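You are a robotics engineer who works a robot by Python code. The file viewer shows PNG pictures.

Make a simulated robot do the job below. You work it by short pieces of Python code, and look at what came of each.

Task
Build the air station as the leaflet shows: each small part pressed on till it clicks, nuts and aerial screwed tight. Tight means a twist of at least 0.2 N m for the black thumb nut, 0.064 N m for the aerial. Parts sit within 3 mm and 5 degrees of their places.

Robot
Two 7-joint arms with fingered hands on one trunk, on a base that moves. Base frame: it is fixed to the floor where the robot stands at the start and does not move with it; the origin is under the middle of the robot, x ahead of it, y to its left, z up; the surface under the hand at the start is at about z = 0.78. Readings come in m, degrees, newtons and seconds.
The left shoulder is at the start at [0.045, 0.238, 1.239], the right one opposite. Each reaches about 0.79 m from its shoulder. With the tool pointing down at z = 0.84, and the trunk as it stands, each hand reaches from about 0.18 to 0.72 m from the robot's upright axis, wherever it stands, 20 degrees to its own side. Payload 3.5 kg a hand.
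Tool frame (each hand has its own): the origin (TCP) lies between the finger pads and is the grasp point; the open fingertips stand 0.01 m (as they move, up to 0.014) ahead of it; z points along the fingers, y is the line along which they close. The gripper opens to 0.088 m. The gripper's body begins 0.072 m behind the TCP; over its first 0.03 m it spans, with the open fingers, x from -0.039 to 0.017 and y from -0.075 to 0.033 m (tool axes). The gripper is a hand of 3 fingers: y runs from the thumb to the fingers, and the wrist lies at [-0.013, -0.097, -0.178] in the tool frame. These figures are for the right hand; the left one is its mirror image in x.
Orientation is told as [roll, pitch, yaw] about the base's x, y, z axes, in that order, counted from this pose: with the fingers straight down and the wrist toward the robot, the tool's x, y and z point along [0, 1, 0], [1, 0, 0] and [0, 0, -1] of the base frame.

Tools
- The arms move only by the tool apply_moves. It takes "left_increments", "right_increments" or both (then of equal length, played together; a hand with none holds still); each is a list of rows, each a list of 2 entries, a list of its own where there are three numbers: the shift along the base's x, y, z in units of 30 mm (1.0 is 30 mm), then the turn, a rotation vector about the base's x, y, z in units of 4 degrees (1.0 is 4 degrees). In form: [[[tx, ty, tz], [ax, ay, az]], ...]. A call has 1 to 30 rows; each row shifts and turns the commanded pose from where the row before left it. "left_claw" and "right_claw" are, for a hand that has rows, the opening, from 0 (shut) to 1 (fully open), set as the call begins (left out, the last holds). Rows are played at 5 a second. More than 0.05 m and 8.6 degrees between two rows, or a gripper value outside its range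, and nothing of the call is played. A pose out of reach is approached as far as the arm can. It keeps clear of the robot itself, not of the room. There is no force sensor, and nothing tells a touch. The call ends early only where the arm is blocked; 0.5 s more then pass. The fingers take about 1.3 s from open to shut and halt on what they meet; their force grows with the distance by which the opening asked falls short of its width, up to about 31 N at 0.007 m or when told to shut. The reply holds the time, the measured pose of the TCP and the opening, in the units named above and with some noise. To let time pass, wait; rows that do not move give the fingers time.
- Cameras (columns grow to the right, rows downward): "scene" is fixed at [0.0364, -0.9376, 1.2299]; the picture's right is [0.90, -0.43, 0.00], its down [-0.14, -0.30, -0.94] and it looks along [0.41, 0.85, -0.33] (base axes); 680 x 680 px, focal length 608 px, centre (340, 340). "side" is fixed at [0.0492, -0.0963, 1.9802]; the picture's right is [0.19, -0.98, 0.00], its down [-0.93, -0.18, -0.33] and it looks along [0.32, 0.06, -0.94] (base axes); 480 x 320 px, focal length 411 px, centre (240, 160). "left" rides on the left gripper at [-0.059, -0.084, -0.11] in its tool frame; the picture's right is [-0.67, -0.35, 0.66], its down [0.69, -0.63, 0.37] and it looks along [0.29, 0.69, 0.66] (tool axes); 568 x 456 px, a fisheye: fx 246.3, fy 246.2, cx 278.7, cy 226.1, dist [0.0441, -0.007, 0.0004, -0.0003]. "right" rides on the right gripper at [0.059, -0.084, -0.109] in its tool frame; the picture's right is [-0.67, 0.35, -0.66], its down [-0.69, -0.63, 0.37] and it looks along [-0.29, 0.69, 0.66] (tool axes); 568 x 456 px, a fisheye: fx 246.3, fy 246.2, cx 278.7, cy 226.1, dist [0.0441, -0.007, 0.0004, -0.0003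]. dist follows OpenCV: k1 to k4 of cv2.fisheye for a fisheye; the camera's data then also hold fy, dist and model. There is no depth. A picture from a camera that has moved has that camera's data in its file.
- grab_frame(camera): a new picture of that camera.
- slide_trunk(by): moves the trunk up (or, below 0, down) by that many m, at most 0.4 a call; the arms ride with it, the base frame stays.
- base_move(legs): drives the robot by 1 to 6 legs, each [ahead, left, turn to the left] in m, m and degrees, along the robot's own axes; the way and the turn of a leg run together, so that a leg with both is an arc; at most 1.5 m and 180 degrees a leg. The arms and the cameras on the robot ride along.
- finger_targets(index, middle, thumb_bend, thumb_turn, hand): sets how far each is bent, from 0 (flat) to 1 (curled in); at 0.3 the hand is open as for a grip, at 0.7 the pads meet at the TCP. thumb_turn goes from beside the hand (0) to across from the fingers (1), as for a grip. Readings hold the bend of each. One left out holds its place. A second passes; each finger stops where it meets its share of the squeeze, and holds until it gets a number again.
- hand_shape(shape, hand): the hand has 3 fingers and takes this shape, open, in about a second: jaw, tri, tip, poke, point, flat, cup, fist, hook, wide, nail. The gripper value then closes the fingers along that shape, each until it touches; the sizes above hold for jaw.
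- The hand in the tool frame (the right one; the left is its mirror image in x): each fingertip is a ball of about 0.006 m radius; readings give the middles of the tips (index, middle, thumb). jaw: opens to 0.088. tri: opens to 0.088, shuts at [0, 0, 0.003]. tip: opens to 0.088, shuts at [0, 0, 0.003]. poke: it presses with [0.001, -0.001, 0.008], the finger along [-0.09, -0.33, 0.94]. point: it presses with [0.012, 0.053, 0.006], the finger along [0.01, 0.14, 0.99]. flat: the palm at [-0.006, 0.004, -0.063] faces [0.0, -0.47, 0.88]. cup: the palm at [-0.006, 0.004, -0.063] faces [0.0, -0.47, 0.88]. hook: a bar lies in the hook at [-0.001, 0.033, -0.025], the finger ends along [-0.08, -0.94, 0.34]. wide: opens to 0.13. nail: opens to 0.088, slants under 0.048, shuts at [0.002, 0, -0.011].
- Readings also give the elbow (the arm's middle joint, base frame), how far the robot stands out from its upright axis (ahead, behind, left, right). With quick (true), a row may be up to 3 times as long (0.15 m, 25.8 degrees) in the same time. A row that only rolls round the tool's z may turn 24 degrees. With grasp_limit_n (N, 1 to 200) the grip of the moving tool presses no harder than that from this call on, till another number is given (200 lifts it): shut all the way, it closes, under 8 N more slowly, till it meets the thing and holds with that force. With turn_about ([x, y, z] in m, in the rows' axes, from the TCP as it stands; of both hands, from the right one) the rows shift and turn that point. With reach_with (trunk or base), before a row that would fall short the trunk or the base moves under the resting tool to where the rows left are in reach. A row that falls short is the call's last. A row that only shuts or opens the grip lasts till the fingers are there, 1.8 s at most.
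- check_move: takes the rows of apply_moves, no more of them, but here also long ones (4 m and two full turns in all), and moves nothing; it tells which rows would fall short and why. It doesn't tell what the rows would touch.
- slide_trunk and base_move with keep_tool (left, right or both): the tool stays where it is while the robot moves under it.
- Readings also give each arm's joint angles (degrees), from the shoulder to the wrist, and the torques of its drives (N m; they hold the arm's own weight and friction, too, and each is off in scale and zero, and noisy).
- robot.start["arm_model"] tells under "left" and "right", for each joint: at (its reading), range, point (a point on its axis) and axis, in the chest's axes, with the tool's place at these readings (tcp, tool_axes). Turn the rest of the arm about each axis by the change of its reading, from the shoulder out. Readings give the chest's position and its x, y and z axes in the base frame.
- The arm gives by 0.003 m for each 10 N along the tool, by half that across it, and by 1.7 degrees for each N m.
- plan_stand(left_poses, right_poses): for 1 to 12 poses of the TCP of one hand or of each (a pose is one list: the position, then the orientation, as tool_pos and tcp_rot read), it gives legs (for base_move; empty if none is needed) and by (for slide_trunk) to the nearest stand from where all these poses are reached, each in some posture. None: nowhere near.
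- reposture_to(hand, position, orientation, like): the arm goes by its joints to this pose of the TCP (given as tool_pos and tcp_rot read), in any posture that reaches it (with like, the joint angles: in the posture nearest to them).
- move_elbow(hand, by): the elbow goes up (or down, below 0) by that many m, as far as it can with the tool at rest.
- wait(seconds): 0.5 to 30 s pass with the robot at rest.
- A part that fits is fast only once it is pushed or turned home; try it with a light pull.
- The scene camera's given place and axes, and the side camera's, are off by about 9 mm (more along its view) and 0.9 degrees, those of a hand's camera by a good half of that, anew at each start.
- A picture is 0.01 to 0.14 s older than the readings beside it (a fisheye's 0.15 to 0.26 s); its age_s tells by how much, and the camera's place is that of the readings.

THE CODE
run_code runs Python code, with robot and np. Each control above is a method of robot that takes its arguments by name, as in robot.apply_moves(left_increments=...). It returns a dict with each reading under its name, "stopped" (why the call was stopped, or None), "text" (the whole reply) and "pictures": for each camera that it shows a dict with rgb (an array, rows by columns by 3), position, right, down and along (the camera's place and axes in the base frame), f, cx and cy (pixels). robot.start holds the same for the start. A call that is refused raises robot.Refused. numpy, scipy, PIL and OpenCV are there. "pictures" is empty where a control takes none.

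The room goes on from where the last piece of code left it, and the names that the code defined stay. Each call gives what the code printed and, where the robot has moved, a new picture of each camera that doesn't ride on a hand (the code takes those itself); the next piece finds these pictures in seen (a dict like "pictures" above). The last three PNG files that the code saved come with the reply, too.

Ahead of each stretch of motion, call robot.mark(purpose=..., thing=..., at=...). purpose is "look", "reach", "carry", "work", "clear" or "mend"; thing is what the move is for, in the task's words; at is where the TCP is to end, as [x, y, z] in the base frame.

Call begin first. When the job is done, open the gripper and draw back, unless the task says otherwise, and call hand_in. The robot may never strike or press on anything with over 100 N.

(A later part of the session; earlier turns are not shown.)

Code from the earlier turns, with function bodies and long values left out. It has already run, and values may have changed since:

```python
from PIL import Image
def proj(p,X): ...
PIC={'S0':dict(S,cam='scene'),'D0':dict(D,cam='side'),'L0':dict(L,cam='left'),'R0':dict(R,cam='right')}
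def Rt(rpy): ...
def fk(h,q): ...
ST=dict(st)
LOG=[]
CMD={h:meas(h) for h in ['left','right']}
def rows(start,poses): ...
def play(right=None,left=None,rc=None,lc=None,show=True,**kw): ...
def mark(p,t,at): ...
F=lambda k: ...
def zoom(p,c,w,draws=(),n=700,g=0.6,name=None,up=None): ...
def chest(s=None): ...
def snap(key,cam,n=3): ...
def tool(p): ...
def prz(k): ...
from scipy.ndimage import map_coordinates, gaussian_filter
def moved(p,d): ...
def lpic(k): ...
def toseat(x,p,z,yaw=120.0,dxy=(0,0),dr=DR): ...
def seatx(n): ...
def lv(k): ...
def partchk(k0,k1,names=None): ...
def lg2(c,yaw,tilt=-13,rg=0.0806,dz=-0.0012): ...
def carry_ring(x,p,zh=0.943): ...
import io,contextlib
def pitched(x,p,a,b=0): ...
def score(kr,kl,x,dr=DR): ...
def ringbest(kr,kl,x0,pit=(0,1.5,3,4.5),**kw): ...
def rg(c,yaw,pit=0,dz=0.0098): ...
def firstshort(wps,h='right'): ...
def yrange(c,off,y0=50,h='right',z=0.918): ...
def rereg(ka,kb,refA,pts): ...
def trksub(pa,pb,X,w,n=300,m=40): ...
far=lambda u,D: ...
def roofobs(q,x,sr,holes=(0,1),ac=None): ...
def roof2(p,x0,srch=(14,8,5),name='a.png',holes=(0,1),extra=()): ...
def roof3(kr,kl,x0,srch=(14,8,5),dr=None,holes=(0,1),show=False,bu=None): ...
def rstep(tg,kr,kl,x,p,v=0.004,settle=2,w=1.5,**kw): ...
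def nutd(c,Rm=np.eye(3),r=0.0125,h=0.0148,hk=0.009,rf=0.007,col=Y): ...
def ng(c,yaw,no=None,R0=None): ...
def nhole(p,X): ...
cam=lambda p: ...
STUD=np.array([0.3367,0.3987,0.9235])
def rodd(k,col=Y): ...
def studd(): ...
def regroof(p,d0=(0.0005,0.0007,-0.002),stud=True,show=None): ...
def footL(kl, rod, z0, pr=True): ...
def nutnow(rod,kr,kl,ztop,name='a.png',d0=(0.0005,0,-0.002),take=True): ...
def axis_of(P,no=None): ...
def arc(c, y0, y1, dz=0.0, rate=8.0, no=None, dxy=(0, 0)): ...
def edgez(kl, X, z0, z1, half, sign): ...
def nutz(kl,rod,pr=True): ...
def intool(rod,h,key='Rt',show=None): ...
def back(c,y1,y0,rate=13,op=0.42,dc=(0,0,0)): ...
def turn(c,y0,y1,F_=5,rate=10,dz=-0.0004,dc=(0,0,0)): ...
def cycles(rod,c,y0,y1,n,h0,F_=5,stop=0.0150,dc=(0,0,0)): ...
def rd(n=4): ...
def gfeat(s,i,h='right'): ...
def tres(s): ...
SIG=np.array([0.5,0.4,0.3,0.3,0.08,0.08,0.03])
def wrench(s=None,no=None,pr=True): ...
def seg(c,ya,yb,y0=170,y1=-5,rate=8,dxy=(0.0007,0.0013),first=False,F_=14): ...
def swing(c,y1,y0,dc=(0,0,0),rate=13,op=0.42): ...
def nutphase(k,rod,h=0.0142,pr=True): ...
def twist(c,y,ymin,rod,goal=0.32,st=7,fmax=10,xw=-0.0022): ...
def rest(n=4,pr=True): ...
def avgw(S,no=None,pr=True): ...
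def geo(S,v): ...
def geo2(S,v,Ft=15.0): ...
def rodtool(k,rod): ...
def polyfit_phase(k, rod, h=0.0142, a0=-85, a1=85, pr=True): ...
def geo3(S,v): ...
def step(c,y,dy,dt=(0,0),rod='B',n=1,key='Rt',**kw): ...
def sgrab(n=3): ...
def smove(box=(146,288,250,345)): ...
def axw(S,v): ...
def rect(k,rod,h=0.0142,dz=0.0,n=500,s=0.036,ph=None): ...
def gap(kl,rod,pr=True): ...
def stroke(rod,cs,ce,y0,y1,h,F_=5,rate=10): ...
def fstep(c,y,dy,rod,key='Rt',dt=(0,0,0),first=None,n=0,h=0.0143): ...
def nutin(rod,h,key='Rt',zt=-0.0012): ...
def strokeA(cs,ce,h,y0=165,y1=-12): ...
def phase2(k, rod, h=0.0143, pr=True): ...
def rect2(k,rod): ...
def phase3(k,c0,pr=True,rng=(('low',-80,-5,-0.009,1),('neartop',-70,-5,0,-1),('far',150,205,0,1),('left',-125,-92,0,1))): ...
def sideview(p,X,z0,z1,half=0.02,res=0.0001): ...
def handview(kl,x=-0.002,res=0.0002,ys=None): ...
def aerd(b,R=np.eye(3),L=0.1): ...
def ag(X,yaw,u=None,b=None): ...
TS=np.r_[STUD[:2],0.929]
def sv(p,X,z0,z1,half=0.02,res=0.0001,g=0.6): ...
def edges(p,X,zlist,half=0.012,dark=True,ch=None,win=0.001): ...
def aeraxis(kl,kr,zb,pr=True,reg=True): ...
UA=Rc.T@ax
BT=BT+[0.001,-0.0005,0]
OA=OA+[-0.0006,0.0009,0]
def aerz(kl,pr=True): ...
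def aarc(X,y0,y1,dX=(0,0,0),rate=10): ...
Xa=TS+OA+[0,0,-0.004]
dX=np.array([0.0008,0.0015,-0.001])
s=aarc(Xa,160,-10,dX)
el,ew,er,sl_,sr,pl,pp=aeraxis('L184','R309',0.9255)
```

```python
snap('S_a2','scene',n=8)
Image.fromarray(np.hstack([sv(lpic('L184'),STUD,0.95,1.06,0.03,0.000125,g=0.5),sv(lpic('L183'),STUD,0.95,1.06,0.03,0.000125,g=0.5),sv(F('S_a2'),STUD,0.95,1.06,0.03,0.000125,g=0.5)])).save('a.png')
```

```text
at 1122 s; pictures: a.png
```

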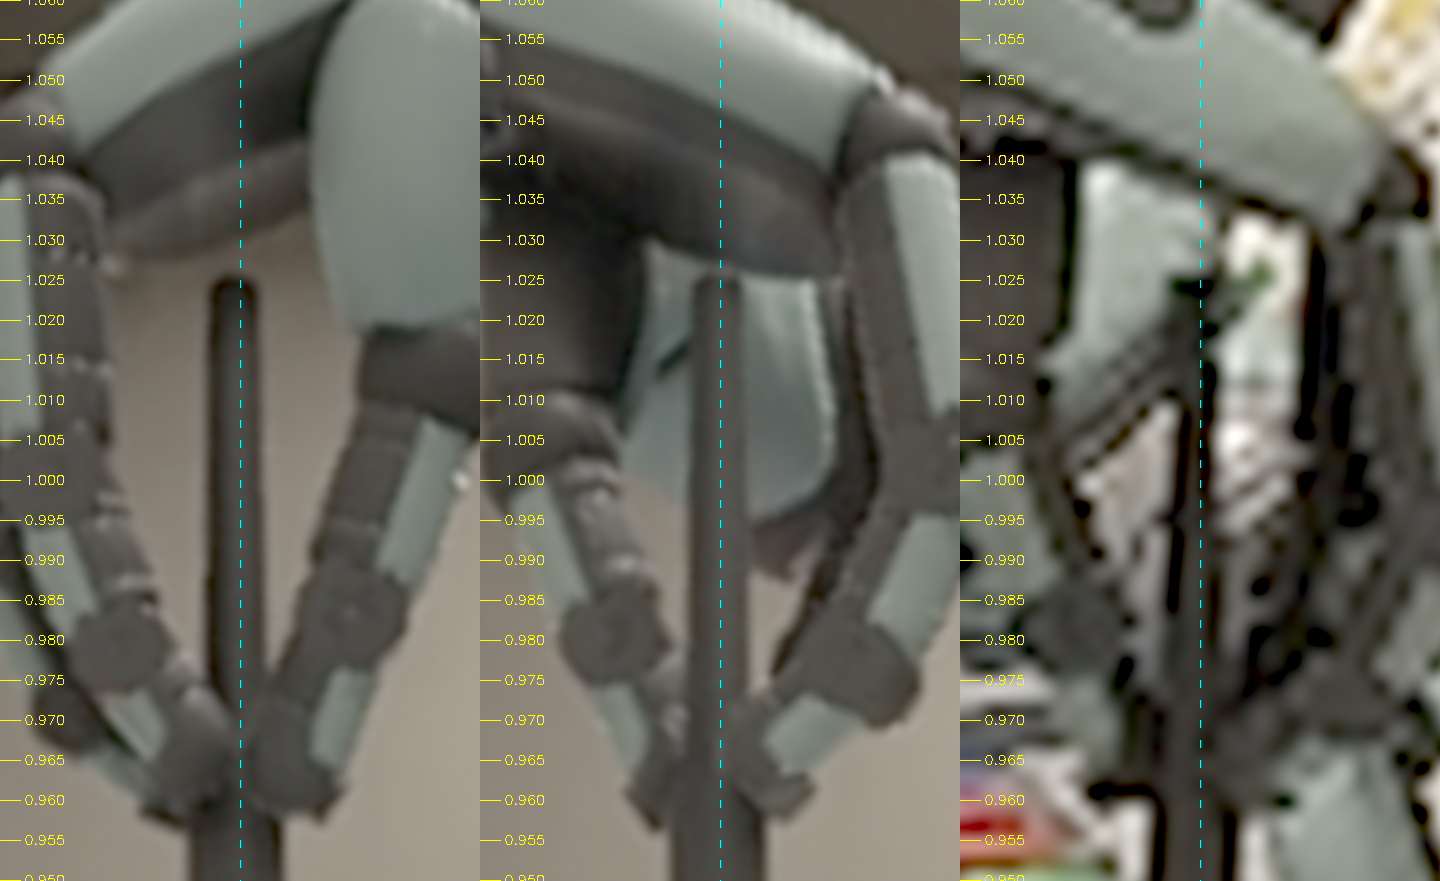

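```python
U0,B0=UA.copy(),BT.copy(); U1=np.array([0,0,-1.]); B1=np.array([-0.0023,0.0003,0.0349])
Xe=Xa+dX; Xs=np.r_[Xa[:2],Xe[2]]; Xe=Xe+[-0.0005,0.0003,0]
n=15; w=np.ones(n); w[0]=0.5; w[-1]=0.4; w[1]=0.9; w[-2]=0.85; f=np.cumsum(w)/w.sum(); s=[ag(Xa+dX,-9.5)]
for u in f:
    g=np.clip((u-0.1)/0.7,0,1); uu=U0*(1-g)+U1*g; s.append(ag((Xa+dX)*(1-u)+Xs*u,-9.5+169.5*u,uu/np.linalg.norm(uu),B0*(1-g)+B1*g))
UA,BT=U1,B1
r_=rows(CMD['right'],s); print(max(np.linalg.norm(x[1])*4 for x in r_), firstshort(s[2::3]))
play(right=s+[s[-1]],rc=0.3,grasp_limit_n=200); wrench()
snap('R310','right',n=5); snap('L185','left',n=8); aerz('L185')
def aerin(k,pr=True):
    p=F(k)
    with contextlib.redirect_stdout(io.StringIO()): d=regroof(p)
    pp=moved(p,d); t,Rm=tool(p); er,sr=edges(pp,STUD,np.arange(0.933,0.9451,0.003),ch=2); off=np.median(er[:,1]); X=np.r_[STUD[:2],0.96]+sr*off
    v=Rm.T@(X-t-d[:3]); 
    if pr: print('   aerial in tool',(v*1000).round(1),'lateral %.1f'%(off*1000))
    return v,Rm
v,Rm=aerin('R310')
Image.fromarray(np.hstack([sv(lpic('L185'),STUD,0.915,1.045,0.035,0.000125,g=0.5),zoom(F('R310'),STUD+[0,0,0.025],0.09,(),n=1040,g=0.6)['im'][:,240:800]][:2])[:1040]).save('a.png') if False else None
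a=sv(lpic('L185'),STUD,0.915,1.045,0.035,0.000125,g=0.5); b=zoom(F('R310'),STUD+[0,0,0.025],0.09,(),n=a.shape[0],g=0.6)['im']; Image.fromarray(np.hstack([a,b])).save('a.png')
```

```text
12.421372759753396 (None, '')
t1126.0 right [0.3369 0.396  0.9589] [ -0.1  -0.2 160.1] err mm [ 2.2  0.9 -0.4] w 0.026 q [92, 16, -65, 68, 156, -116, -50] el [0.3, 0.12, 1.12]
t1126.0 yaw 160 hand on thing: F [ 0.1 -0.2 -0.2] T [ 0.05  0.02 -0.1 ] +-0.06
L185 gold top 934.28 boss 923.36 roof 907.33  over boss 10.92 over roof 26.94
   aerial in tool [-2.1  2.  -0.1] lateral -0.9
at 1126 s; pictures: scene, side, a.png
```

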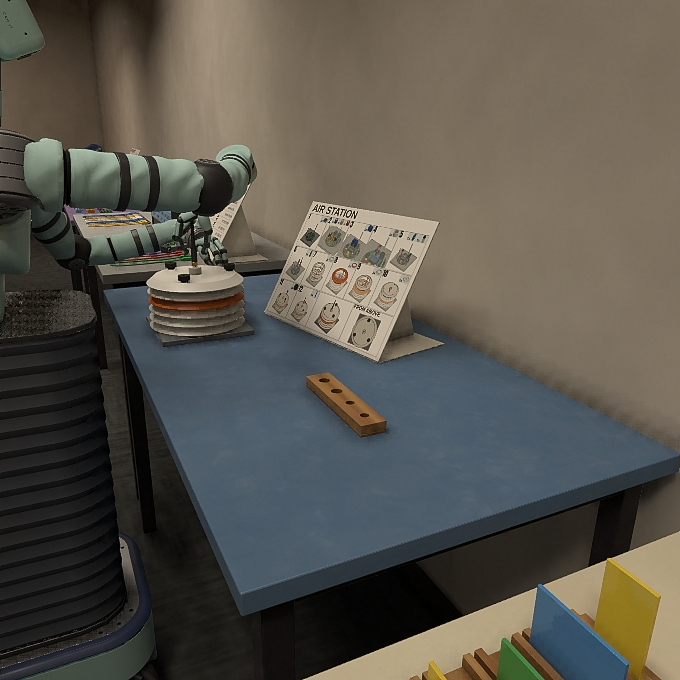

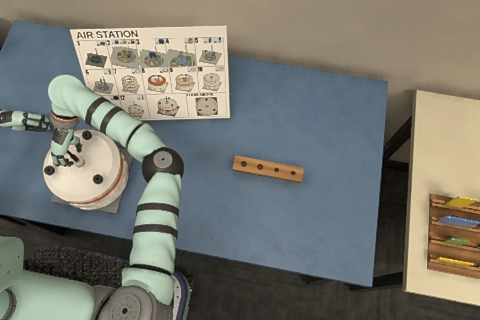

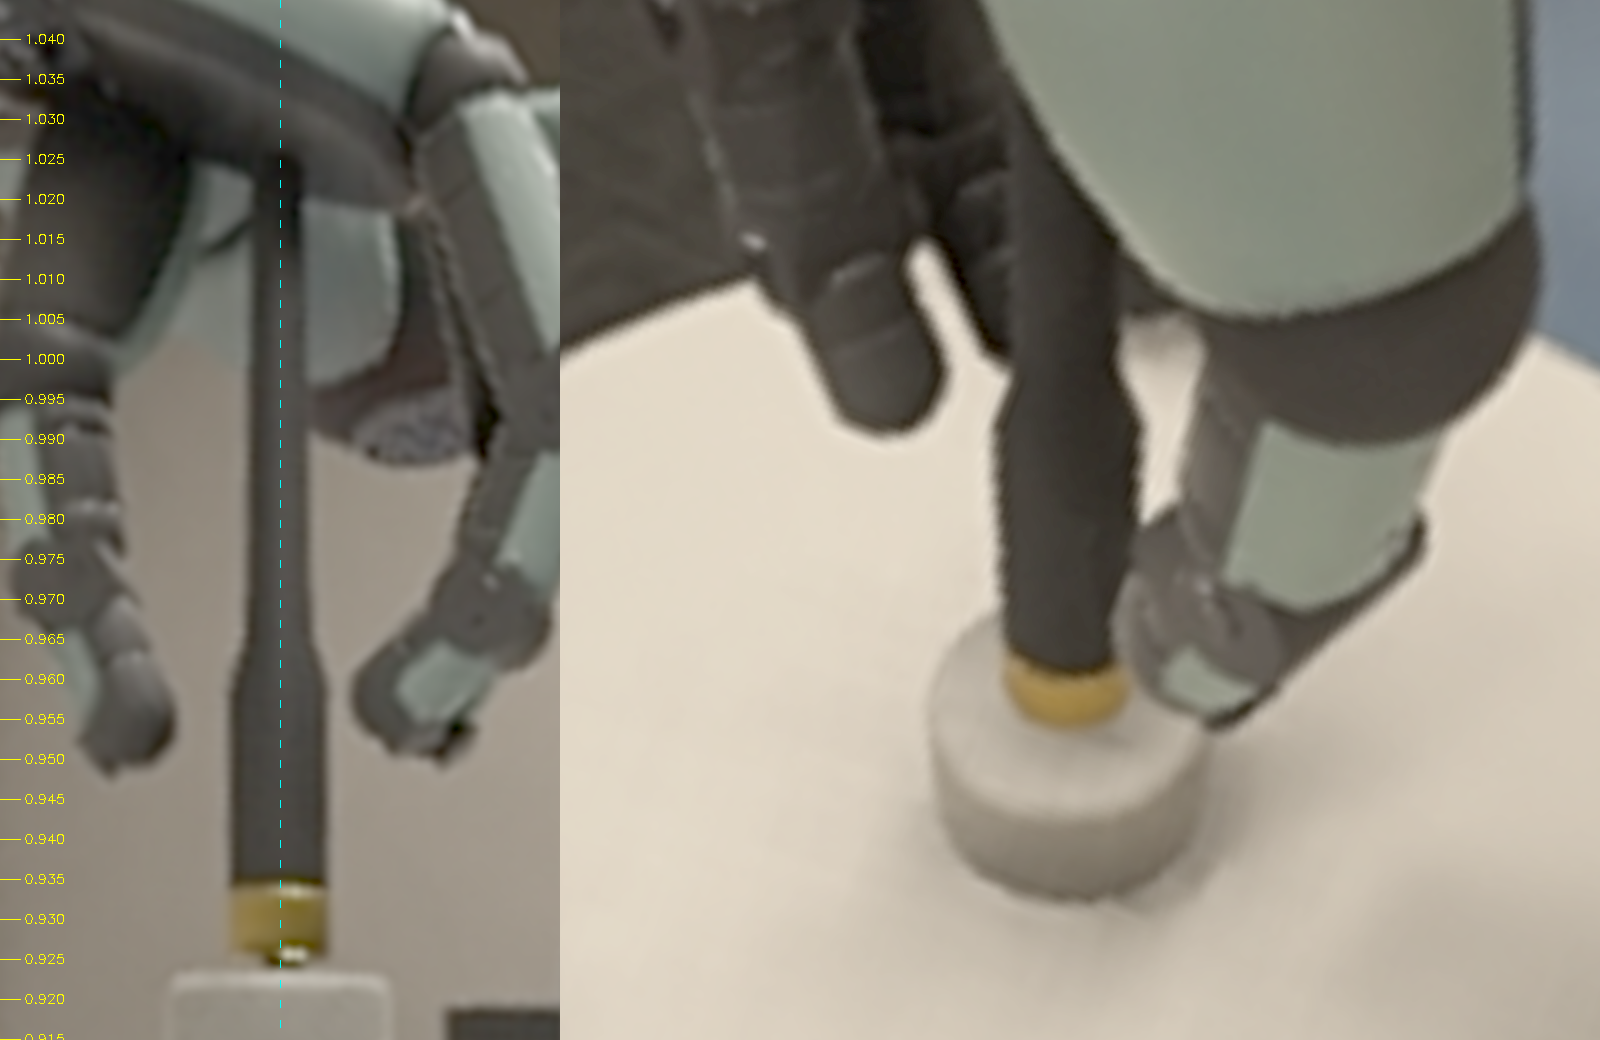

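```python
Rm=CMD['right'][1]; Xs=Xs+Rm@np.array([0.0008,0.0007,0])
def astroke(Xs,Xe,F_=5,y0=160,y1=-10):
    dz=-0.001*(y0-y1)/360; s=aarc(Xs,y0,y1,np.r_[(Xe-Xs)[:2],dz]); play(right=[ag(Xs,y0)]+s+[s[-1]],rc=0.0,grasp_limit_n=F_,show=False); w=wrench(pr=False)
    snap('Lt','left',n=8); h=aerz('Lt'); print('   t%.1f end F'%ST['time'],w[:3].round(1),'Tz %.2f'%w[5],'tcp z',ST['right_tool_pos'][2],(np.array(ST['right_fingertips'])*1000).round(1).tolist(),'q7 %.0f'%ST['right_joint angles'][6])
    return Xs+[0,0,dz],np.r_[Xe[:2]-0.0002*w[:2].clip(-6,6),Xs[2]+dz],h
def aswing(Xe,Xs,y1=-10,y0=160):
    s=[ag(Xe,y1+1)]+aarc(Xe,y1+1,y0,Xs-Xe,rate=13); play(right=s+[s[-1]],rc=0.3,grasp_limit_n=200,show=False)
Xe_cmd=np.r_[Xe[:2],Xs[2]-0.001*170/360]
Xs,Xe,h=astroke(Xs,Xe)
snap('R311','right',n=5); aerin('R311')
a=sv(lpic('Lt'),STUD,0.915,1.045,0.035,0.000125,g=0.5); b=zoom(F('R311'),STUD+[0,0,0.025],0.09,(),n=a.shape[0],g=0.6)['im']; Image.fromarray(np.hstack([a,b])).save('a.png')
```

```text
Lt gold top 934.13 boss 923.34 roof 907.29  over boss 10.79 over roof 26.84
   t1130.7 end F [ 1.9 -0.4  1.7] Tz -0.01 tcp z 0.9606 [[4.6, 6.5, 3.3], [-8.8, 9.6, 4.4], [-1.2, -11.1, 3.2]] q7 157
   aerial in tool [-4.8 -1.3 -0.4] lateral 1.7
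at 1131 s; pictures: scene, side, a.png
```

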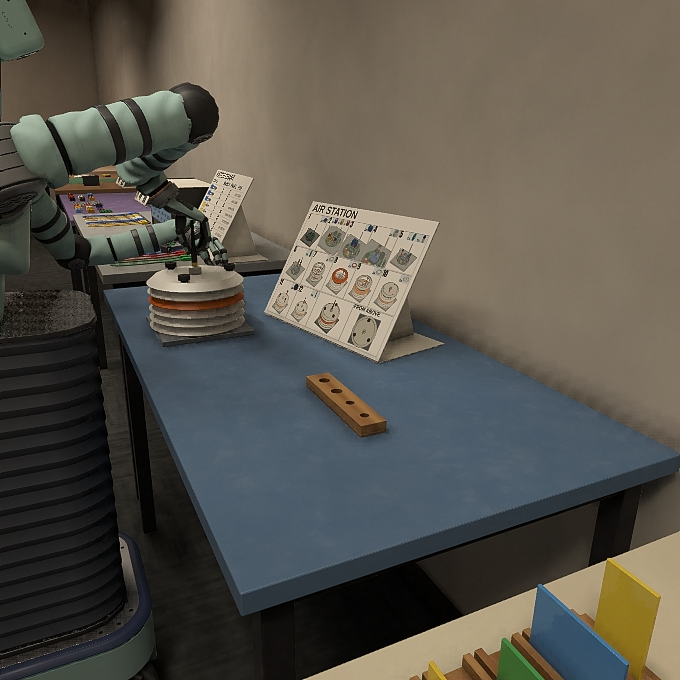

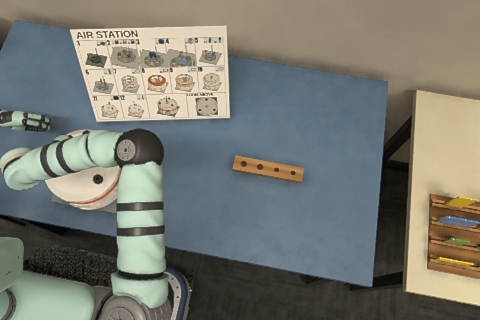

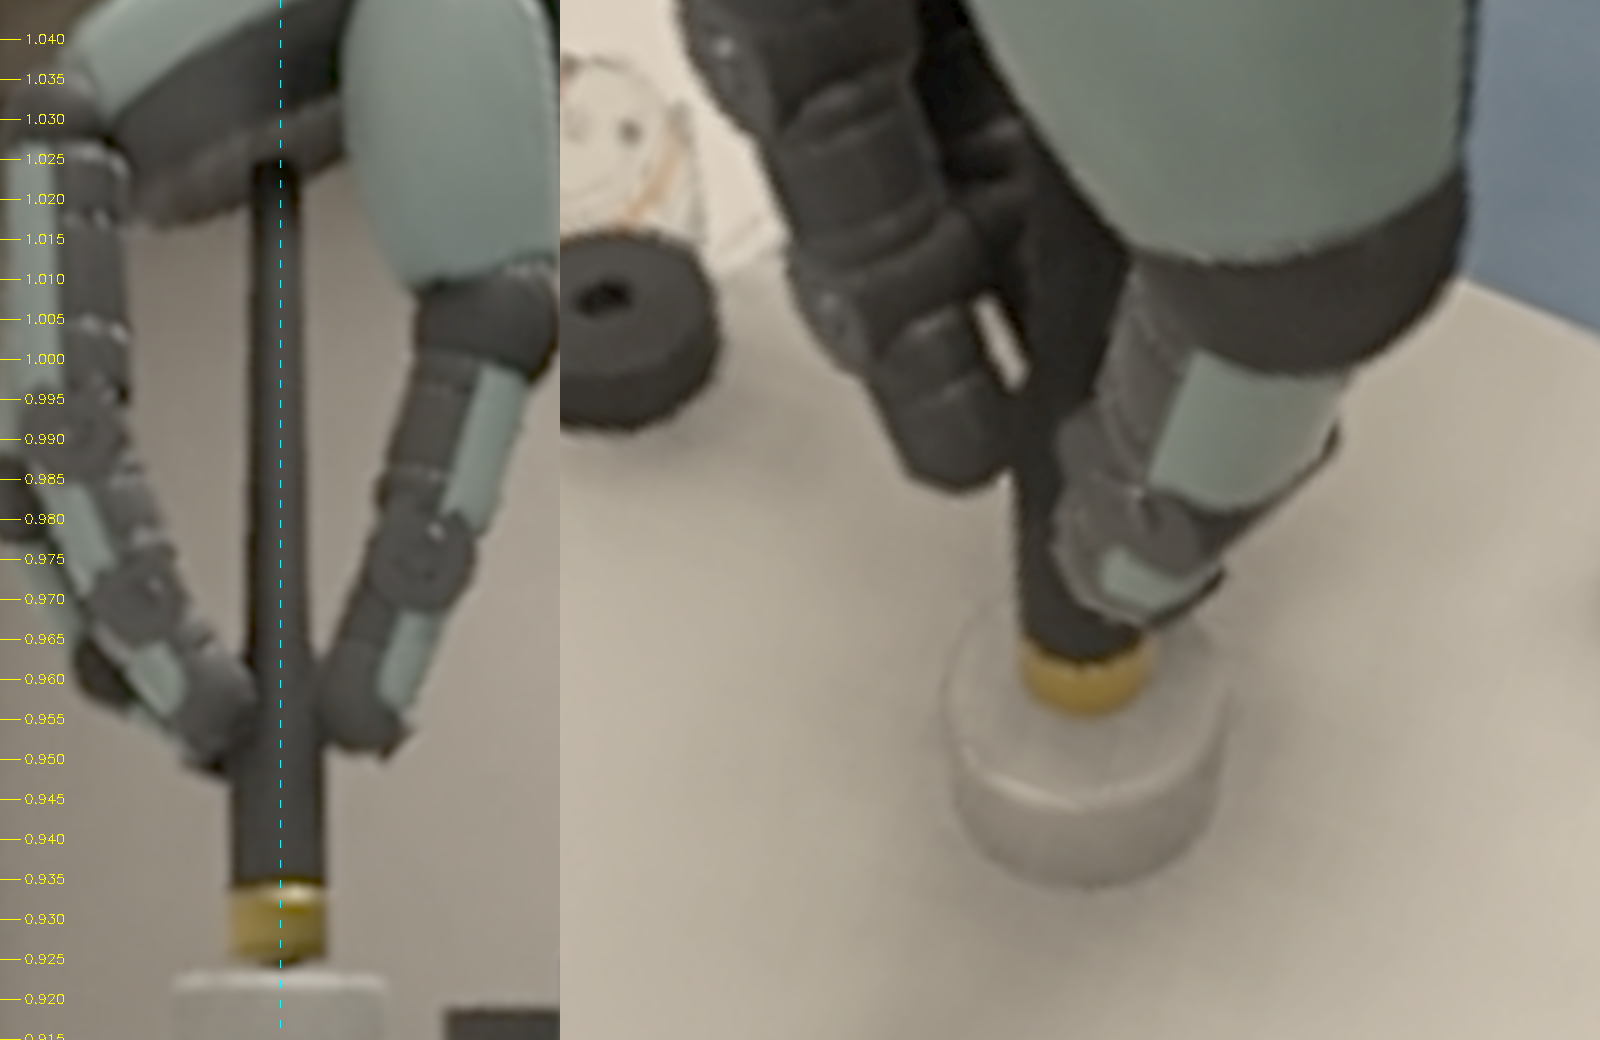

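```python
PIC['L186']=PIC['Lt']
def prof(kl,z0,z1,offs,ch=None,X=STUD):
    p=lpic(kl); v=(X-p['position'])*[1,1,0]; v/=np.linalg.norm(v); s_=np.array([-v[1],v[0],0]); zs=np.arange(z0,z1,0.00005); g=p['rgb'].astype(float); g=g.mean(2) if ch is None else (g[...,0]-g[...,2])
    P=np.array([X[0],X[1],0])+zs[:,None,None]*np.array([0,0,1.])+np.array(offs)[None,:,None]*s_; U=proj(p,P); return zs,map_coordinates(g,[U[...,1],U[...,0]],order=3).mean(1)
def goldz(kl,pr=True):
    zs,v=prof(kl,0.918,0.944,np.linspace(-0.004,0.004,17),ch='rb'); top=v[zs>0.940].mean(); mx=np.median(v[v>0.7*v.max()]); u=((v-top)/(mx-top)).clip(0,1); j=v.argmax()
    zt=zs[j]+u[j:].sum()*0.00005; zb=zs[j]-u[(zs>0.9235)&(zs<zs[j])].sum()*0.00005
    roof=np.mean([edgez(kl,np.array([x,0.40,0]),0.904,0.911,np.linspace(-0.008,0.008,17),-1) for x in (0.366,0.378,0.39)])
    if pr: print(kl,'colour: top %.2f bottom %.2f (over roof)'%((zt-roof)*1000,(zb-roof)*1000))
    return zt-roof
for k in ('L181','L182','L183','L184','L185','L186'): goldz(k); aerz(k)
Image.fromarray(np.hstack([sv(lpic(k),STUD,0.915,0.945,0.011,0.00006) for k in ('L183','L184','L185','L186')])).save('a.png')
```

```text
L181 colour: top 33.00 bottom 22.08 (over roof)
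L181 gold top 930.94 boss 923.36 roof 907.36  over boss 7.58 over roof 23.58
L182 colour: top 28.87 bottom 18.74 (over roof)
L182 gold top 935.58 boss 923.40 roof 907.40  over boss 12.18 over roof 28.18
L183 colour: top 28.10 bottom 18.36 (over roof)
L183 gold top 934.87 boss 923.35 roof 907.33  over boss 11.52 over roof 27.54
L184 colour: top 27.46 bottom 18.19 (over roof)
L184 gold top 934.26 boss 923.22 roof 907.20  over boss 11.04 over roof 27.06
L185 colour: top 27.38 bottom 17.85 (over roof)
L185 gold top 934.28 boss 923.36 roof 907.33  over boss 10.92 over roof 26.94
L186 colour: top 27.51 bottom 18.12 (over roof)
L186 gold top 934.13 boss 923.34 roof 907.29  over boss 10.79 over roof 26.84
at 1131 s; pictures: a.png
```

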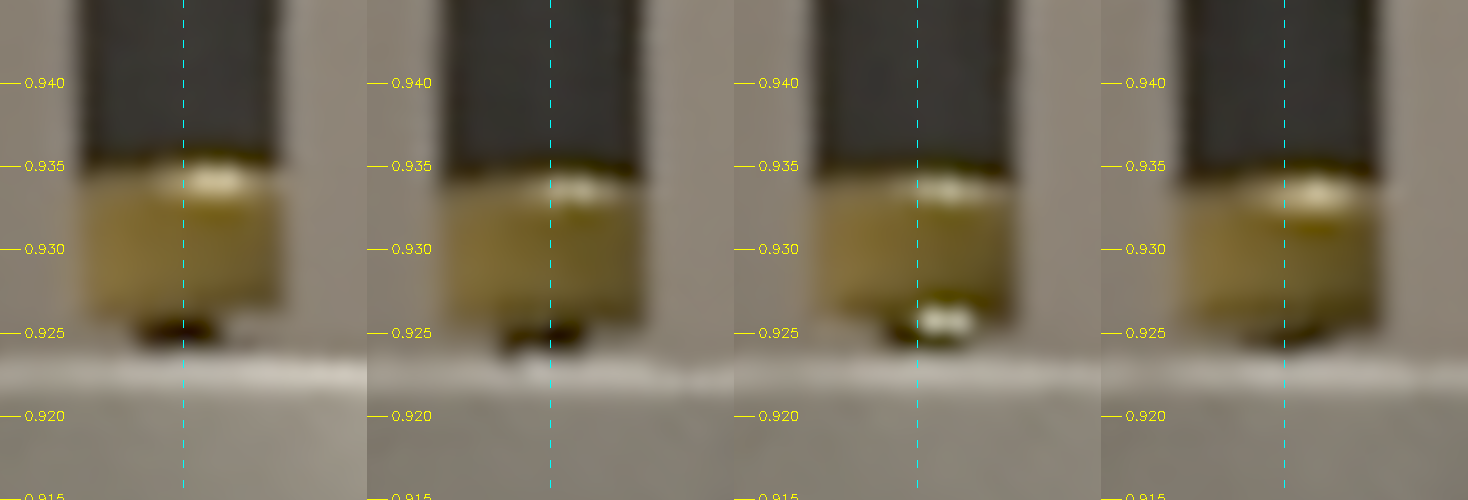

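```python
def goldb(kl):
    p=lpic(kl); zs,v=None,None
    v_=(STUD-p['position'])*[1,1,0]; v_/=np.linalg.norm(v_); s_=np.array([-v_[1],v_[0],0]); zs=np.arange(0.919,0.931,0.00005); offs=np.r_[np.linspace(-0.0052,-0.0038,6),np.linspace(0.0038,0.0052,6)]
    P=np.array([STUD[0],STUD[1],0])+zs[:,None,None]*np.array([0,0,1.])+offs[None,:,None]*s_; U=proj(p,P); v=map_coordinates(p['rgb'].astype(float).mean(2),[U[...,1],U[...,0]],order=3).mean(1)
    d=-np.gradient(v); j=d.argmax(); w=(d-0.4*d[j]).clip(0)*(abs(zs-zs[j])<0.0015); roof=np.mean([edgez(kl,np.array([x,0.40,0]),0.904,0.911,np.linspace(-0.008,0.008,17),-1) for x in (0.366,0.378,0.39)])
    return float((w*zs).sum()/w.sum())-roof
print([round(goldb(k)*1000,2) for k in ('L182','L183','L184','L185','L186')])
Xcur=Xe_cmd
for i in range(2):
    Xe_now=CMD['right'][0]+CMD['right'][1]@BT
    aswing(Xe_now,Xs); snap('Rt','right',n=4); v,Rm=aerin('Rt'); e=Rm@np.r_[(v[:2]-[-0.0033,0.0005]),0]
    if np.abs(e).max()>0.004 or ST.get('stopped'): break
    Xs=Xs+0.4*e; ez=ST['right_tool_pos'][2]-(0.9595-0.0005*i); Xs[2]-=np.clip(0.6*ez,-0.0008,0.0008); Xe[2]=Xs[2]
    Xs,Xe,h=astroke(Xs,Xe); PIC['L%d'%(187+i)]=PIC['Lt']; print('   bottom',round(goldb('Lt')*1000,2))
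Image.fromarray(np.hstack([sv(lpic(k),STUD,0.915,0.945,0.011,0.00006) for k in ('L184','L186','L187','L188')])).save('a.png')
```

```text
[np.float64(16.26), np.float64(16.23), np.float64(16.47), np.float64(16.27), np.float64(16.57)]
   aerial in tool [-5.6 -0.1 -0.7] lateral 1.5
Lt gold top 933.55 boss 923.32 roof 907.29  over boss 10.23 over roof 26.26
   t1138.8 end F [ 1.3 -2.   2.7] Tz -0.04 tcp z 0.9586 [[5.0, 5.7, 2.1], [-9.1, 9.8, 3.9], [2.3, -9.0, 2.1]] q7 158
   bottom 16.49
   aerial in tool [-2.9  2.  -1.3] lateral -1.4
Lt gold top 933.47 boss 923.40 roof 907.39  over boss 10.06 over roof 26.08
   t1147.2 end F [-0.5  1.7  1. ] Tz 0.01 tcp z 0.959 [[5.1, 6.4, 2.9], [-9.2, 8.9, 3.7], [-1.0, -10.7, 2.8]] q7 158
   bottom 16.48
at 1147 s; pictures: scene, side, a.png
```

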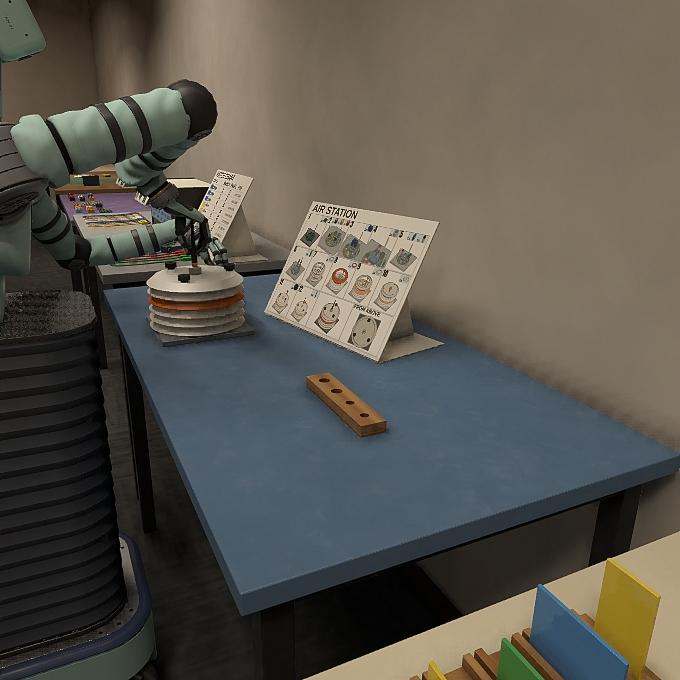

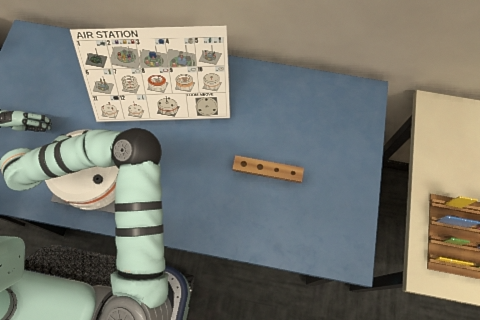

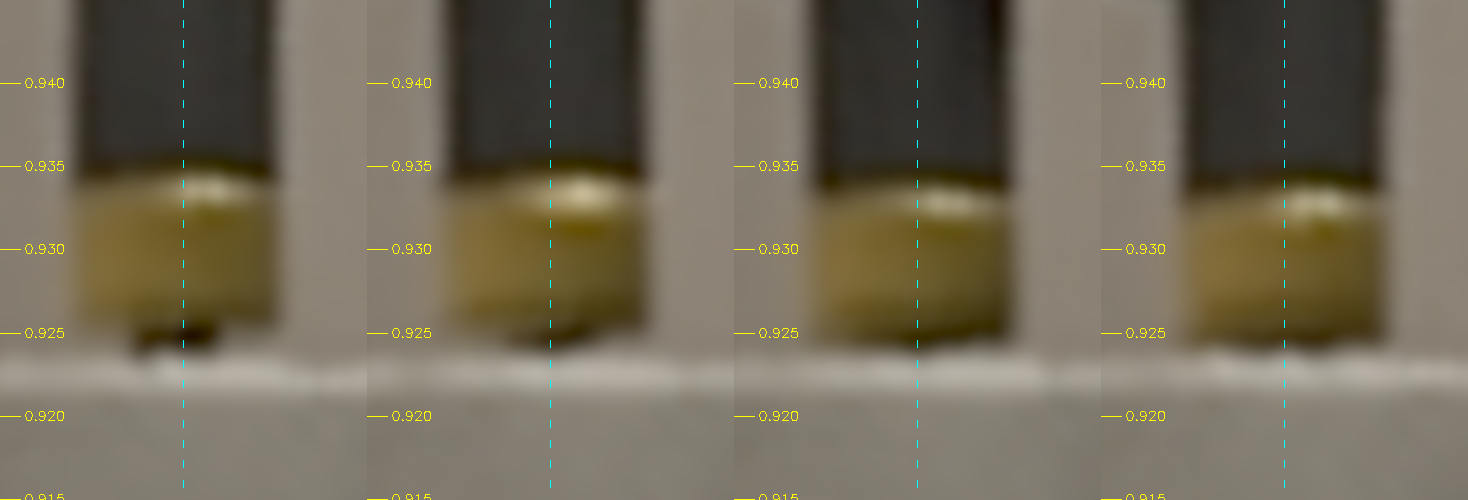

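```python
PIC['R312']=PIC['Rt']
def ringz(pp,r,z0,z1,sign,c,span=50,ch=None):
    cam=pp['position']-c; A=np.arctan2(cam[1],cam[0])+np.radians(np.linspace(-span,span*0.6,41)); zs=np.arange(z0,z1,0.00005); g=pp['rgb'].astype(float); g=g.mean(2) if ch is None else g[...,ch]
    P=np.r_[c[:2],0]+zs[:,None,None]*np.array([0,0,1.])+r*np.stack([np.cos(A),np.sin(A),0*A],1)[None]; U=proj(pp,P); v=map_coordinates(g,[U[...,1],U[...,0]],order=3).mean(1)
    d=np.gradient(v)*sign; j=d.argmax(); w=(d-0.4*d[j]).clip(0)*(abs(zs-zs[j])<0.0015); return float((w*zs).sum()/w.sum())
def aerzr(k,pr=True):
    p=F(k)
    with contextlib.redirect_stdout(io.StringIO()): pp=moved(p,regroof(p))
    er,sr=edges(pp,STUD,np.arange(0.933,0.9401,0.002),ch=2); c=STUD+sr*np.median(er[:,1])
    a=ringz(pp,0.0063,0.929,0.938,-1,c,ch=0); b=ringz(pp,0.014,0.9185,0.927,1,c); b2=ringz(pp,0.014,0.903,0.912,-1,c)
    if pr: print(k,'gold top %.2f boss top %.2f foot %.2f -> %.2f %.2f'%(a*1000,b*1000,b2*1000,(a-b)*1000,(a-b2)*1000))
    return a-b,a-b2
Xe_now=CMD['right'][0]+CMD['right'][1]@BT; aswing(Xe_now,Xs); snap('R313','right',n=6); v,Rm=aerin('R313'); snap('L189','left',n=8); aerz('L189')
for k in ('R308','R310','R312','R313'): aerzr(k)
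```

```text
aerial in tool [-1.8  1.1 -1.8] lateral -0.8
L189 gold top 933.46 boss 923.42 roof 907.44  over boss 10.03 over roof 26.02
R308 gold top 936.66 boss top 922.76 foot 907.32 -> 13.90 29.34
R310 gold top 934.43 boss top 923.17 foot 907.78 -> 11.26 26.65
R312 gold top 934.35 boss top 923.45 foot 907.66 -> 10.90 26.69
R313 gold top 933.47 boss top 923.17 foot 907.95 -> 10.30 25.52
at 1151 s; pictures: scene, side
```

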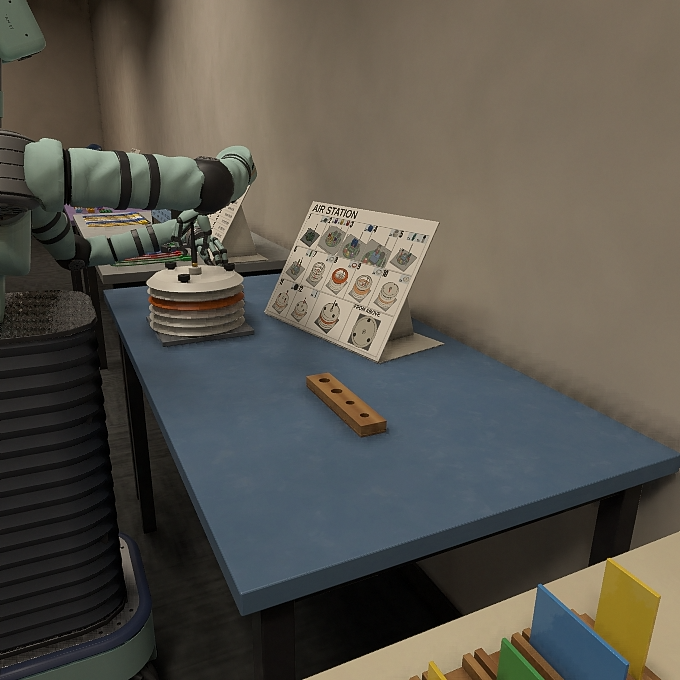

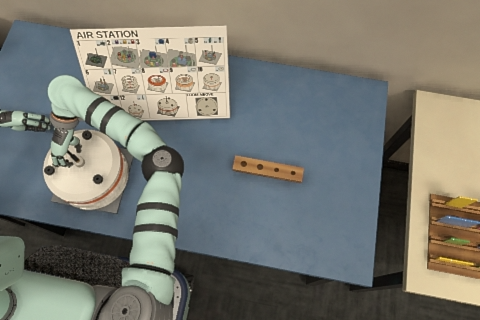

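```python
e=Rm@np.r_[(v[:2]-[-0.0030,0.0005]),0]; Xs=Xs+0.3*e
Xs,Xe,h=astroke(Xs,Xe,F_=9); PIC['L190']=PIC['Lt']
Xe_now=CMD['right'][0]+CMD['right'][1]@BT; aswing(Xe_now,Xs); snap('R314','right',n=6); v,Rm=aerin('R314'); aerzr('R314'); snap('L191','left',n=8); aerz('L191')
e=Rm@np.r_[(v[:2]-[-0.0030,0.0005]),0]; Xs=Xs+0.3*e; ez=ST['right_tool_pos'][2]-0.958; Xs[2]-=np.clip(0.6*ez,-0.0008,0.0008); Xe[2]=Xs[2]
Xs,Xe,h=astroke(Xs,Xe,F_=9); PIC['L192']=PIC['Lt']
Image.fromarray(np.hstack([sv(lpic(k),STUD,0.915,0.945,0.011,0.00006) for k in ('L187','L188','L190','L192')])).save('a.png')
```

```text
Lt gold top 932.86 boss 923.39 roof 907.35  over boss 9.47 over roof 25.51
   t1156.1 end F [ 0.5 -2.5  2.3] Tz 0.06 tcp z 0.9576 [[5.3, 5.0, 2.7], [-9.0, 8.1, 3.0], [-0.5, -9.5, 2.6]] q7 157
   aerial in tool [-2.8  1.3 -2.1] lateral -1.4
R314 gold top 932.97 boss top 923.76 foot 907.96 -> 9.21 25.01
L191 gold top 932.79 boss 923.38 roof 907.33  over boss 9.40 over roof 25.46
Lt gold top 932.58 boss 923.38 roof 907.34  over boss 9.19 over roof 25.24
   t1164.9 end F [ 1.8 -0.1  2.5] Tz -0.08 tcp z 0.9592 [[5.2, 5.4, 2.9], [-10.2, 8.7, 4.3], [0.0, -9.2, 3.5]] q7 157
at 1165 s; pictures: scene, side, a.png
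```

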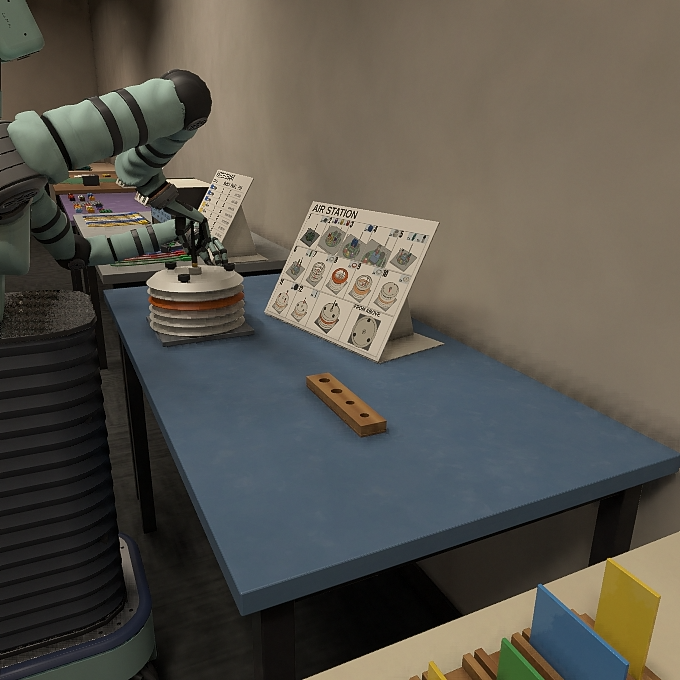

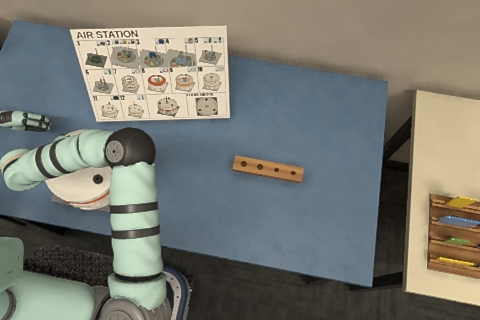

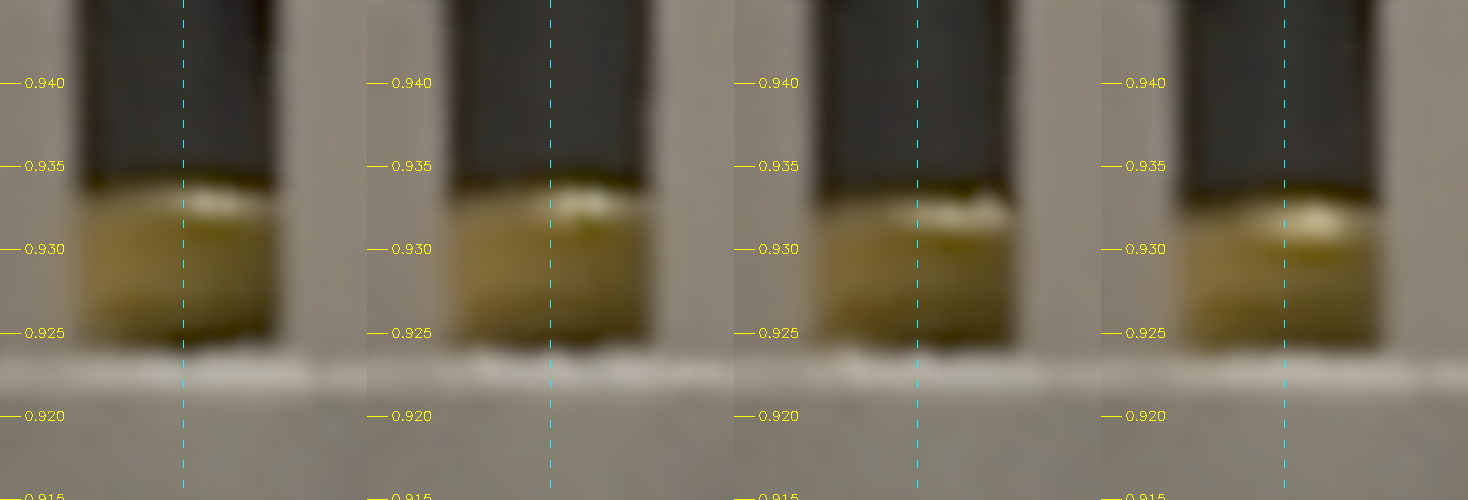

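```python
Xe_now=CMD['right'][0]+CMD['right'][1]@BT; ez=ST['right_tool_pos'][2]-0.9575; Xs[2]-=np.clip(0.6*ez,-0.0008,0.001); Xe[2]=Xs[2]
aswing(Xe_now,Xs); snap('R315','right',n=6); v,Rm=aerin('R315'); aerzr('R315'); snap('L193','left',n=8); aerz('L193')
e=Rm@np.r_[(v[:2]-[-0.0030,0.0005]),0]; Xs=Xs+0.3*e
def circ(tp):
    tp=np.array(tp)[:,:2]; A=2*(tp[1:]-tp[0]); b=(tp[1:]**2).sum(1)-(tp[0]**2).sum(); c=np.linalg.solve(A,b); return c,np.linalg.norm(tp[0]-c)
def aseg(X,y,dy,first=None,n=2,dt=(0,0),zk=None):
    dX=np.r_[(Xe-Xs)[:2]*dy/170,-0.0008*dy/360*0]+CMD['right'][1]@np.r_[dt,0]; s=aarc(X,y,y-dy,dX); s=s+[s[-1]]
    if first: play(right=[ag(X,y)]+s,rc=0.0,grasp_limit_n=first,show=False)
    else: play(right=s,show=False)
    S=[LOG[-1]]+(rest(n,False) if n else []); c,r_=circ(ST['right_fingertips']); m=avgw(S,np.array([-0.003,0,0.003])); snap('Lt','left',n=8)
    a=edgez('Lt',STUD,0.929,0.9365,np.linspace(-0.0045,0.0045,19),-1); roof=edgez('Lt',np.array([0.375,0.40,0]),0.904,0.911,np.linspace(-0.01,0.01,15),-1)
    print('      centre',(c*1000).round(1),'R %.1f'%(r_*1000),'gold over roof %.2f'%((a-roof)*1000)); return X+dX,y-dy,m
Xc,yc,m=aseg(Xs,160,60,first=14,n=1)
for i in range(3):
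    if abs(ST['right_fingertips'][2][0])>0.004 or np.hypot(*m[:2])>7 or ST.get('stopped'): break
    Xc,yc,m=aseg(Xc,yc,35,n=1)
```

```text
aerial in tool [-3.   2.  -2.8] lateral -0.9
R315 gold top 932.75 boss top 922.87 foot 907.58 -> 9.88 25.17
L193 gold top 932.70 boss 923.46 roof 907.52  over boss 9.23 over roof 25.17
t1172.2 yaw 100 n=2 F tool [-4.1  1.7 -0.5] Tz -0.036 [ 0.02 -0.09] tips [[5.0, 3.4, 1.5], [-9.3, 8.5, 2.8], [0.4, -7.5, 2.6]] [0.71, 0.67, 0.68, 1.0]
      centre [-4.   0.8] R 9.4 gold over roof 24.91
t1174.2 yaw 65 n=2 F tool [-6.2  1.1 -1.6] Tz -0.047 [-0.06 -0.03] tips [[4.6, 2.7, 1.6], [-8.9, 9.7, 2.9], [0.4, -7.5, 2.6]] [0.71, 0.67, 0.67, 1.0]
      centre [-5.   0.7] R 9.8 gold over roof 24.94
t1176.1 yaw 30 n=2 F tool [-7.1  1.3 -2.5] Tz -0.270 [-0.21 -0.33] tips [[4.9, 2.6, 1.8], [-9.0, 8.4, 3.2], [0.4, -7.5, 2.6]] [0.71, 0.67, 0.67, 1.0]
      centre [-4.1  0.6] R 9.2 gold over roof 24.84
at 1176 s; pictures: scene, side
```

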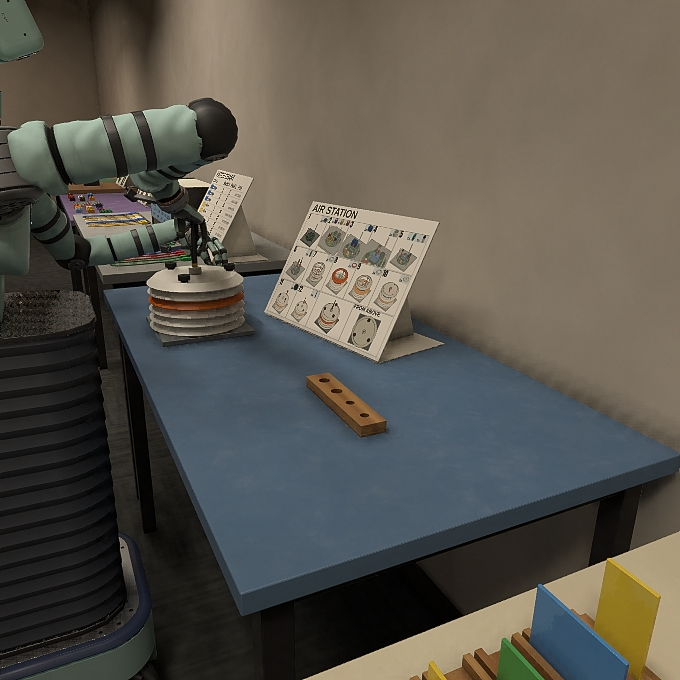

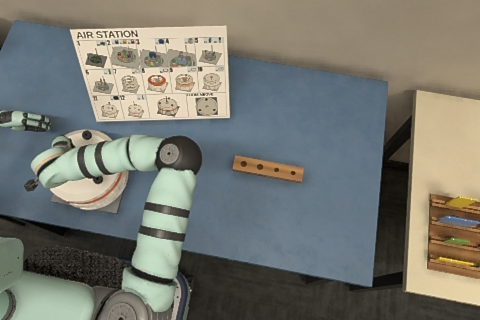

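```python
def wrench2(s,no,sT=0.01,sc=np.ones(7)):
    c=chest(s); p,Rc,pts,axs=fk('right',s['right_joint angles']); p=p+Rc@no; J=np.hstack([np.cross(axs,p-pts)@c[1].T,axs@c[1].T]); w=1/SIG
    A=np.vstack([J*w[:,None],np.diag([1/30,1/30,1/30,1/sT,1/sT,1/2.0])]); sol=np.linalg.lstsq(A,np.r_[tres(s)/sc*w,np.zeros(6)],rcond=None)[0]; return sol,tres(s)/sc-J@sol
def show2(t0,t1,no,**k):
    S=[s for s in LOG if 'right_joint torques' in s and t0-0.05<=s['time']<=t1+0.05]; o=[wrench2(s,np.array(no),**k) for s in S]; m=np.mean([x[0] for x in o],0); Rm=Rt(S[-1]['right_tcp_rot'])
    print('t%.1f yaw %.0f n%d'%(t1,S[-1]['right_tcp_rot'][2],len(S)),'F',(Rm.T@m[:3]).round(1),'Tz %.3f'%m[5],'tau',np.mean([tres(s) for s in S],0).round(2),'res',np.mean([x[1] for x in o],0).round(2))
EV=[(1171.7,1172.2,(-0.003,0,0.003)),(1173.7,1174.2,(-0.003,0,0.003)),(1175.6,1176.1,(-0.003,0,0.003)),None,(816.2,816.7,(-0.0043,0.001,0.003)),(831.4,831.9,(-0.0104,0,0.003)),(832.6,834.2,(-0.010,0.001,0.003)),None,(957.3,957.8,(-0.002,-0.001,0.003)),(959,959.5,(-0.003,-0.001,0.003)),(960.5,961,(-0.0047,-0.001,0.003)),(962.3,962.8,(-0.004,-0.001,0.003)),(966.6,967.1,(-0.005,0,0.003)),(967.8,968.9,(-0.0057,0,0.003)),(970.1,971.2,(-0.0085,-0.0046,0.003)),None,(1083.6,1084.7,(-0.006,0,0.003)),(1085.5,1086.6,(-0.006,0,0.003)),(1087.8,1088.9,(-0.0085,-0.0058,0.003)),(1093.2,1093.7,(-0.0053,0,0.003)),(1094.3,1095.9,(-0.006,0,0.003))]
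for e_ in EV:
    if e_: show2(*e_)
    else: print()
```

```text
t1172.2 yaw 100 n2 F [-4.1  1.8 -0.6] Tz -0.039 tau [ 1.17  0.83  0.66 -1.36 -0.57  0.38 -0.09] res [ 0.34  0.25 -0.26 -0.    0.02  0.03 -0.  ]
t1174.2 yaw 65 n2 F [-6.5  0.9 -1.5] Tz -0.012 tau [ 1.22  2.32  0.49 -2.73 -1.01 -0.97 -0.18] res [ 0.3  -0.72  0.2  -0.07  0.01 -0.09  0.  ]
t1176.1 yaw 30 n2 F [-8.   1.6 -2.8] Tz -0.142 tau [ 0.64  2.28 -0.67 -1.89 -0.65 -1.85 -0.1 ] res [-0.15 -1.92  0.18  0.41 -0.04 -0.25  0.02]

t816.7 yaw 46 n2 F [-4.7 -0.2 -0.8] Tz -0.092 tau [ 0.29  0.96 -0.42 -1.17 -0.18 -1.04 -0.06] res [-0.05 -1.06  0.2   0.26  0.   -0.14  0.01]
t831.9 yaw 63 n2 F [-11.5  -4.2  -1.9] Tz -0.192 tau [ 0.37  3.67 -0.84 -3.24 -0.67 -2.54 -0.2 ] res [-0.53 -1.58  0.72  0.67 -0.04 -0.27  0.02]
t834.2 yaw 56 n4 F [-10.5   0.4  -1.2] Tz -0.241 tau [ 0.87  2.76 -0.34 -3.49 -0.82 -2.27 -0.11] res [-0.23 -1.78  0.47  0.62 -0.03 -0.26  0.02]

t957.8 yaw 25 n2 F [-2.4 -1.  -2.2] Tz -0.147 tau [ 0.64  1.19 -0.02 -0.34 -0.11 -0.5   0.05] res [ 0.09 -0.29 -0.06  0.19 -0.03 -0.04  0.01]
t959.5 yaw 9 n2 F [-4.9 -0.3 -2.3] Tz -0.171 tau [ 0.14  1.22 -0.6  -0.95 -0.06 -1.04 -0.01] res [-0.19 -1.28  0.15 -0.08 -0.01 -0.15  0.01]
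t961.0 yaw -5 n2 F [-8.1  0.8 -3.5] Tz -0.187 tau [-0.12  1.95 -1.56 -0.61  0.01 -1.6  -0.07] res [-0.43 -1.67  0.01  0.35 -0.07 -0.21  0.02]
t962.8 yaw -20 n2 F [-6.7  2.  -1.5] Tz -0.212 tau [-0.95  1.81 -1.77 -0.31  0.26 -1.14 -0.02] res [-0.49 -0.79  0.11  0.15 -0.04 -0.11  0.01]
t967.1 yaw 26 n2 F [-6.8  0.2 -2. ] Tz -0.186 tau [ 0.12  2.85 -0.78 -1.96 -0.47 -1.47 -0.05] res [-0.25 -1.06  0.23  0.06 -0.02 -0.14  0.01]
t968.9 yaw 17 n3 F [-7.1  0.2 -3.3] Tz -0.281 tau [ 0.55  2.58 -0.77 -1.68 -0.38 -1.57  0.03] res [-0.16 -1.48  0.1   0.16 -0.04 -0.18  0.01]
t971.2 yaw 8 n3 F [-13.1 -11.   -3.3] Tz -0.140 tau [-2.72  1.34 -2.6   2.24  1.77 -1.49 -0.36] res [-0.85 -1.08  0.26  0.28 -0.06 -0.16  0.01]

t1084.7 yaw 27 n3 F [-9.4 -2.1 -2.8] Tz -0.187 tau [-0.77  2.43 -1.87 -0.39  0.4  -1.59 -0.13] res [-0.89 -1.21  0.24  0.24 -0.04 -0.18  0.01]
t1086.6 yaw 17 n3 F [-8.  -0.2 -1.2] Tz -0.078 tau [-0.74  1.58 -2.15 -0.15  0.42 -1.29 -0.17] res [-0.51 -1.16  0.1   0.21 -0.03 -0.16  0.01]
t1088.9 yaw 8 n3 F [-10.8 -11.   -0.9] Tz -0.046 tau [-2.36 -1.19 -1.87  4.38  2.49  0.09 -0.38] res [-0.31  0.15  0.01  0.29 -0.03 -0.01  0.  ]
t1093.7 yaw 33 n2 F [-8.4 -3.4 -3.1] Tz -0.148 tau [-0.7   2.32 -1.43 -0.2   0.33 -1.46 -0.14] res [-0.92 -1.08  0.24  0.32 -0.04 -0.17  0.01]
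t1095.9 yaw 26 n4 F [-9.2 -1.8 -3.8] Tz -0.190 tau [-0.04  2.42 -1.61 -0.56  0.27 -1.66 -0.12] res [-0.51 -1.45  0.13  0.25 -0.04 -0.19  0.01]
at 1176 s; pictures: none, as the robot has not moved
```

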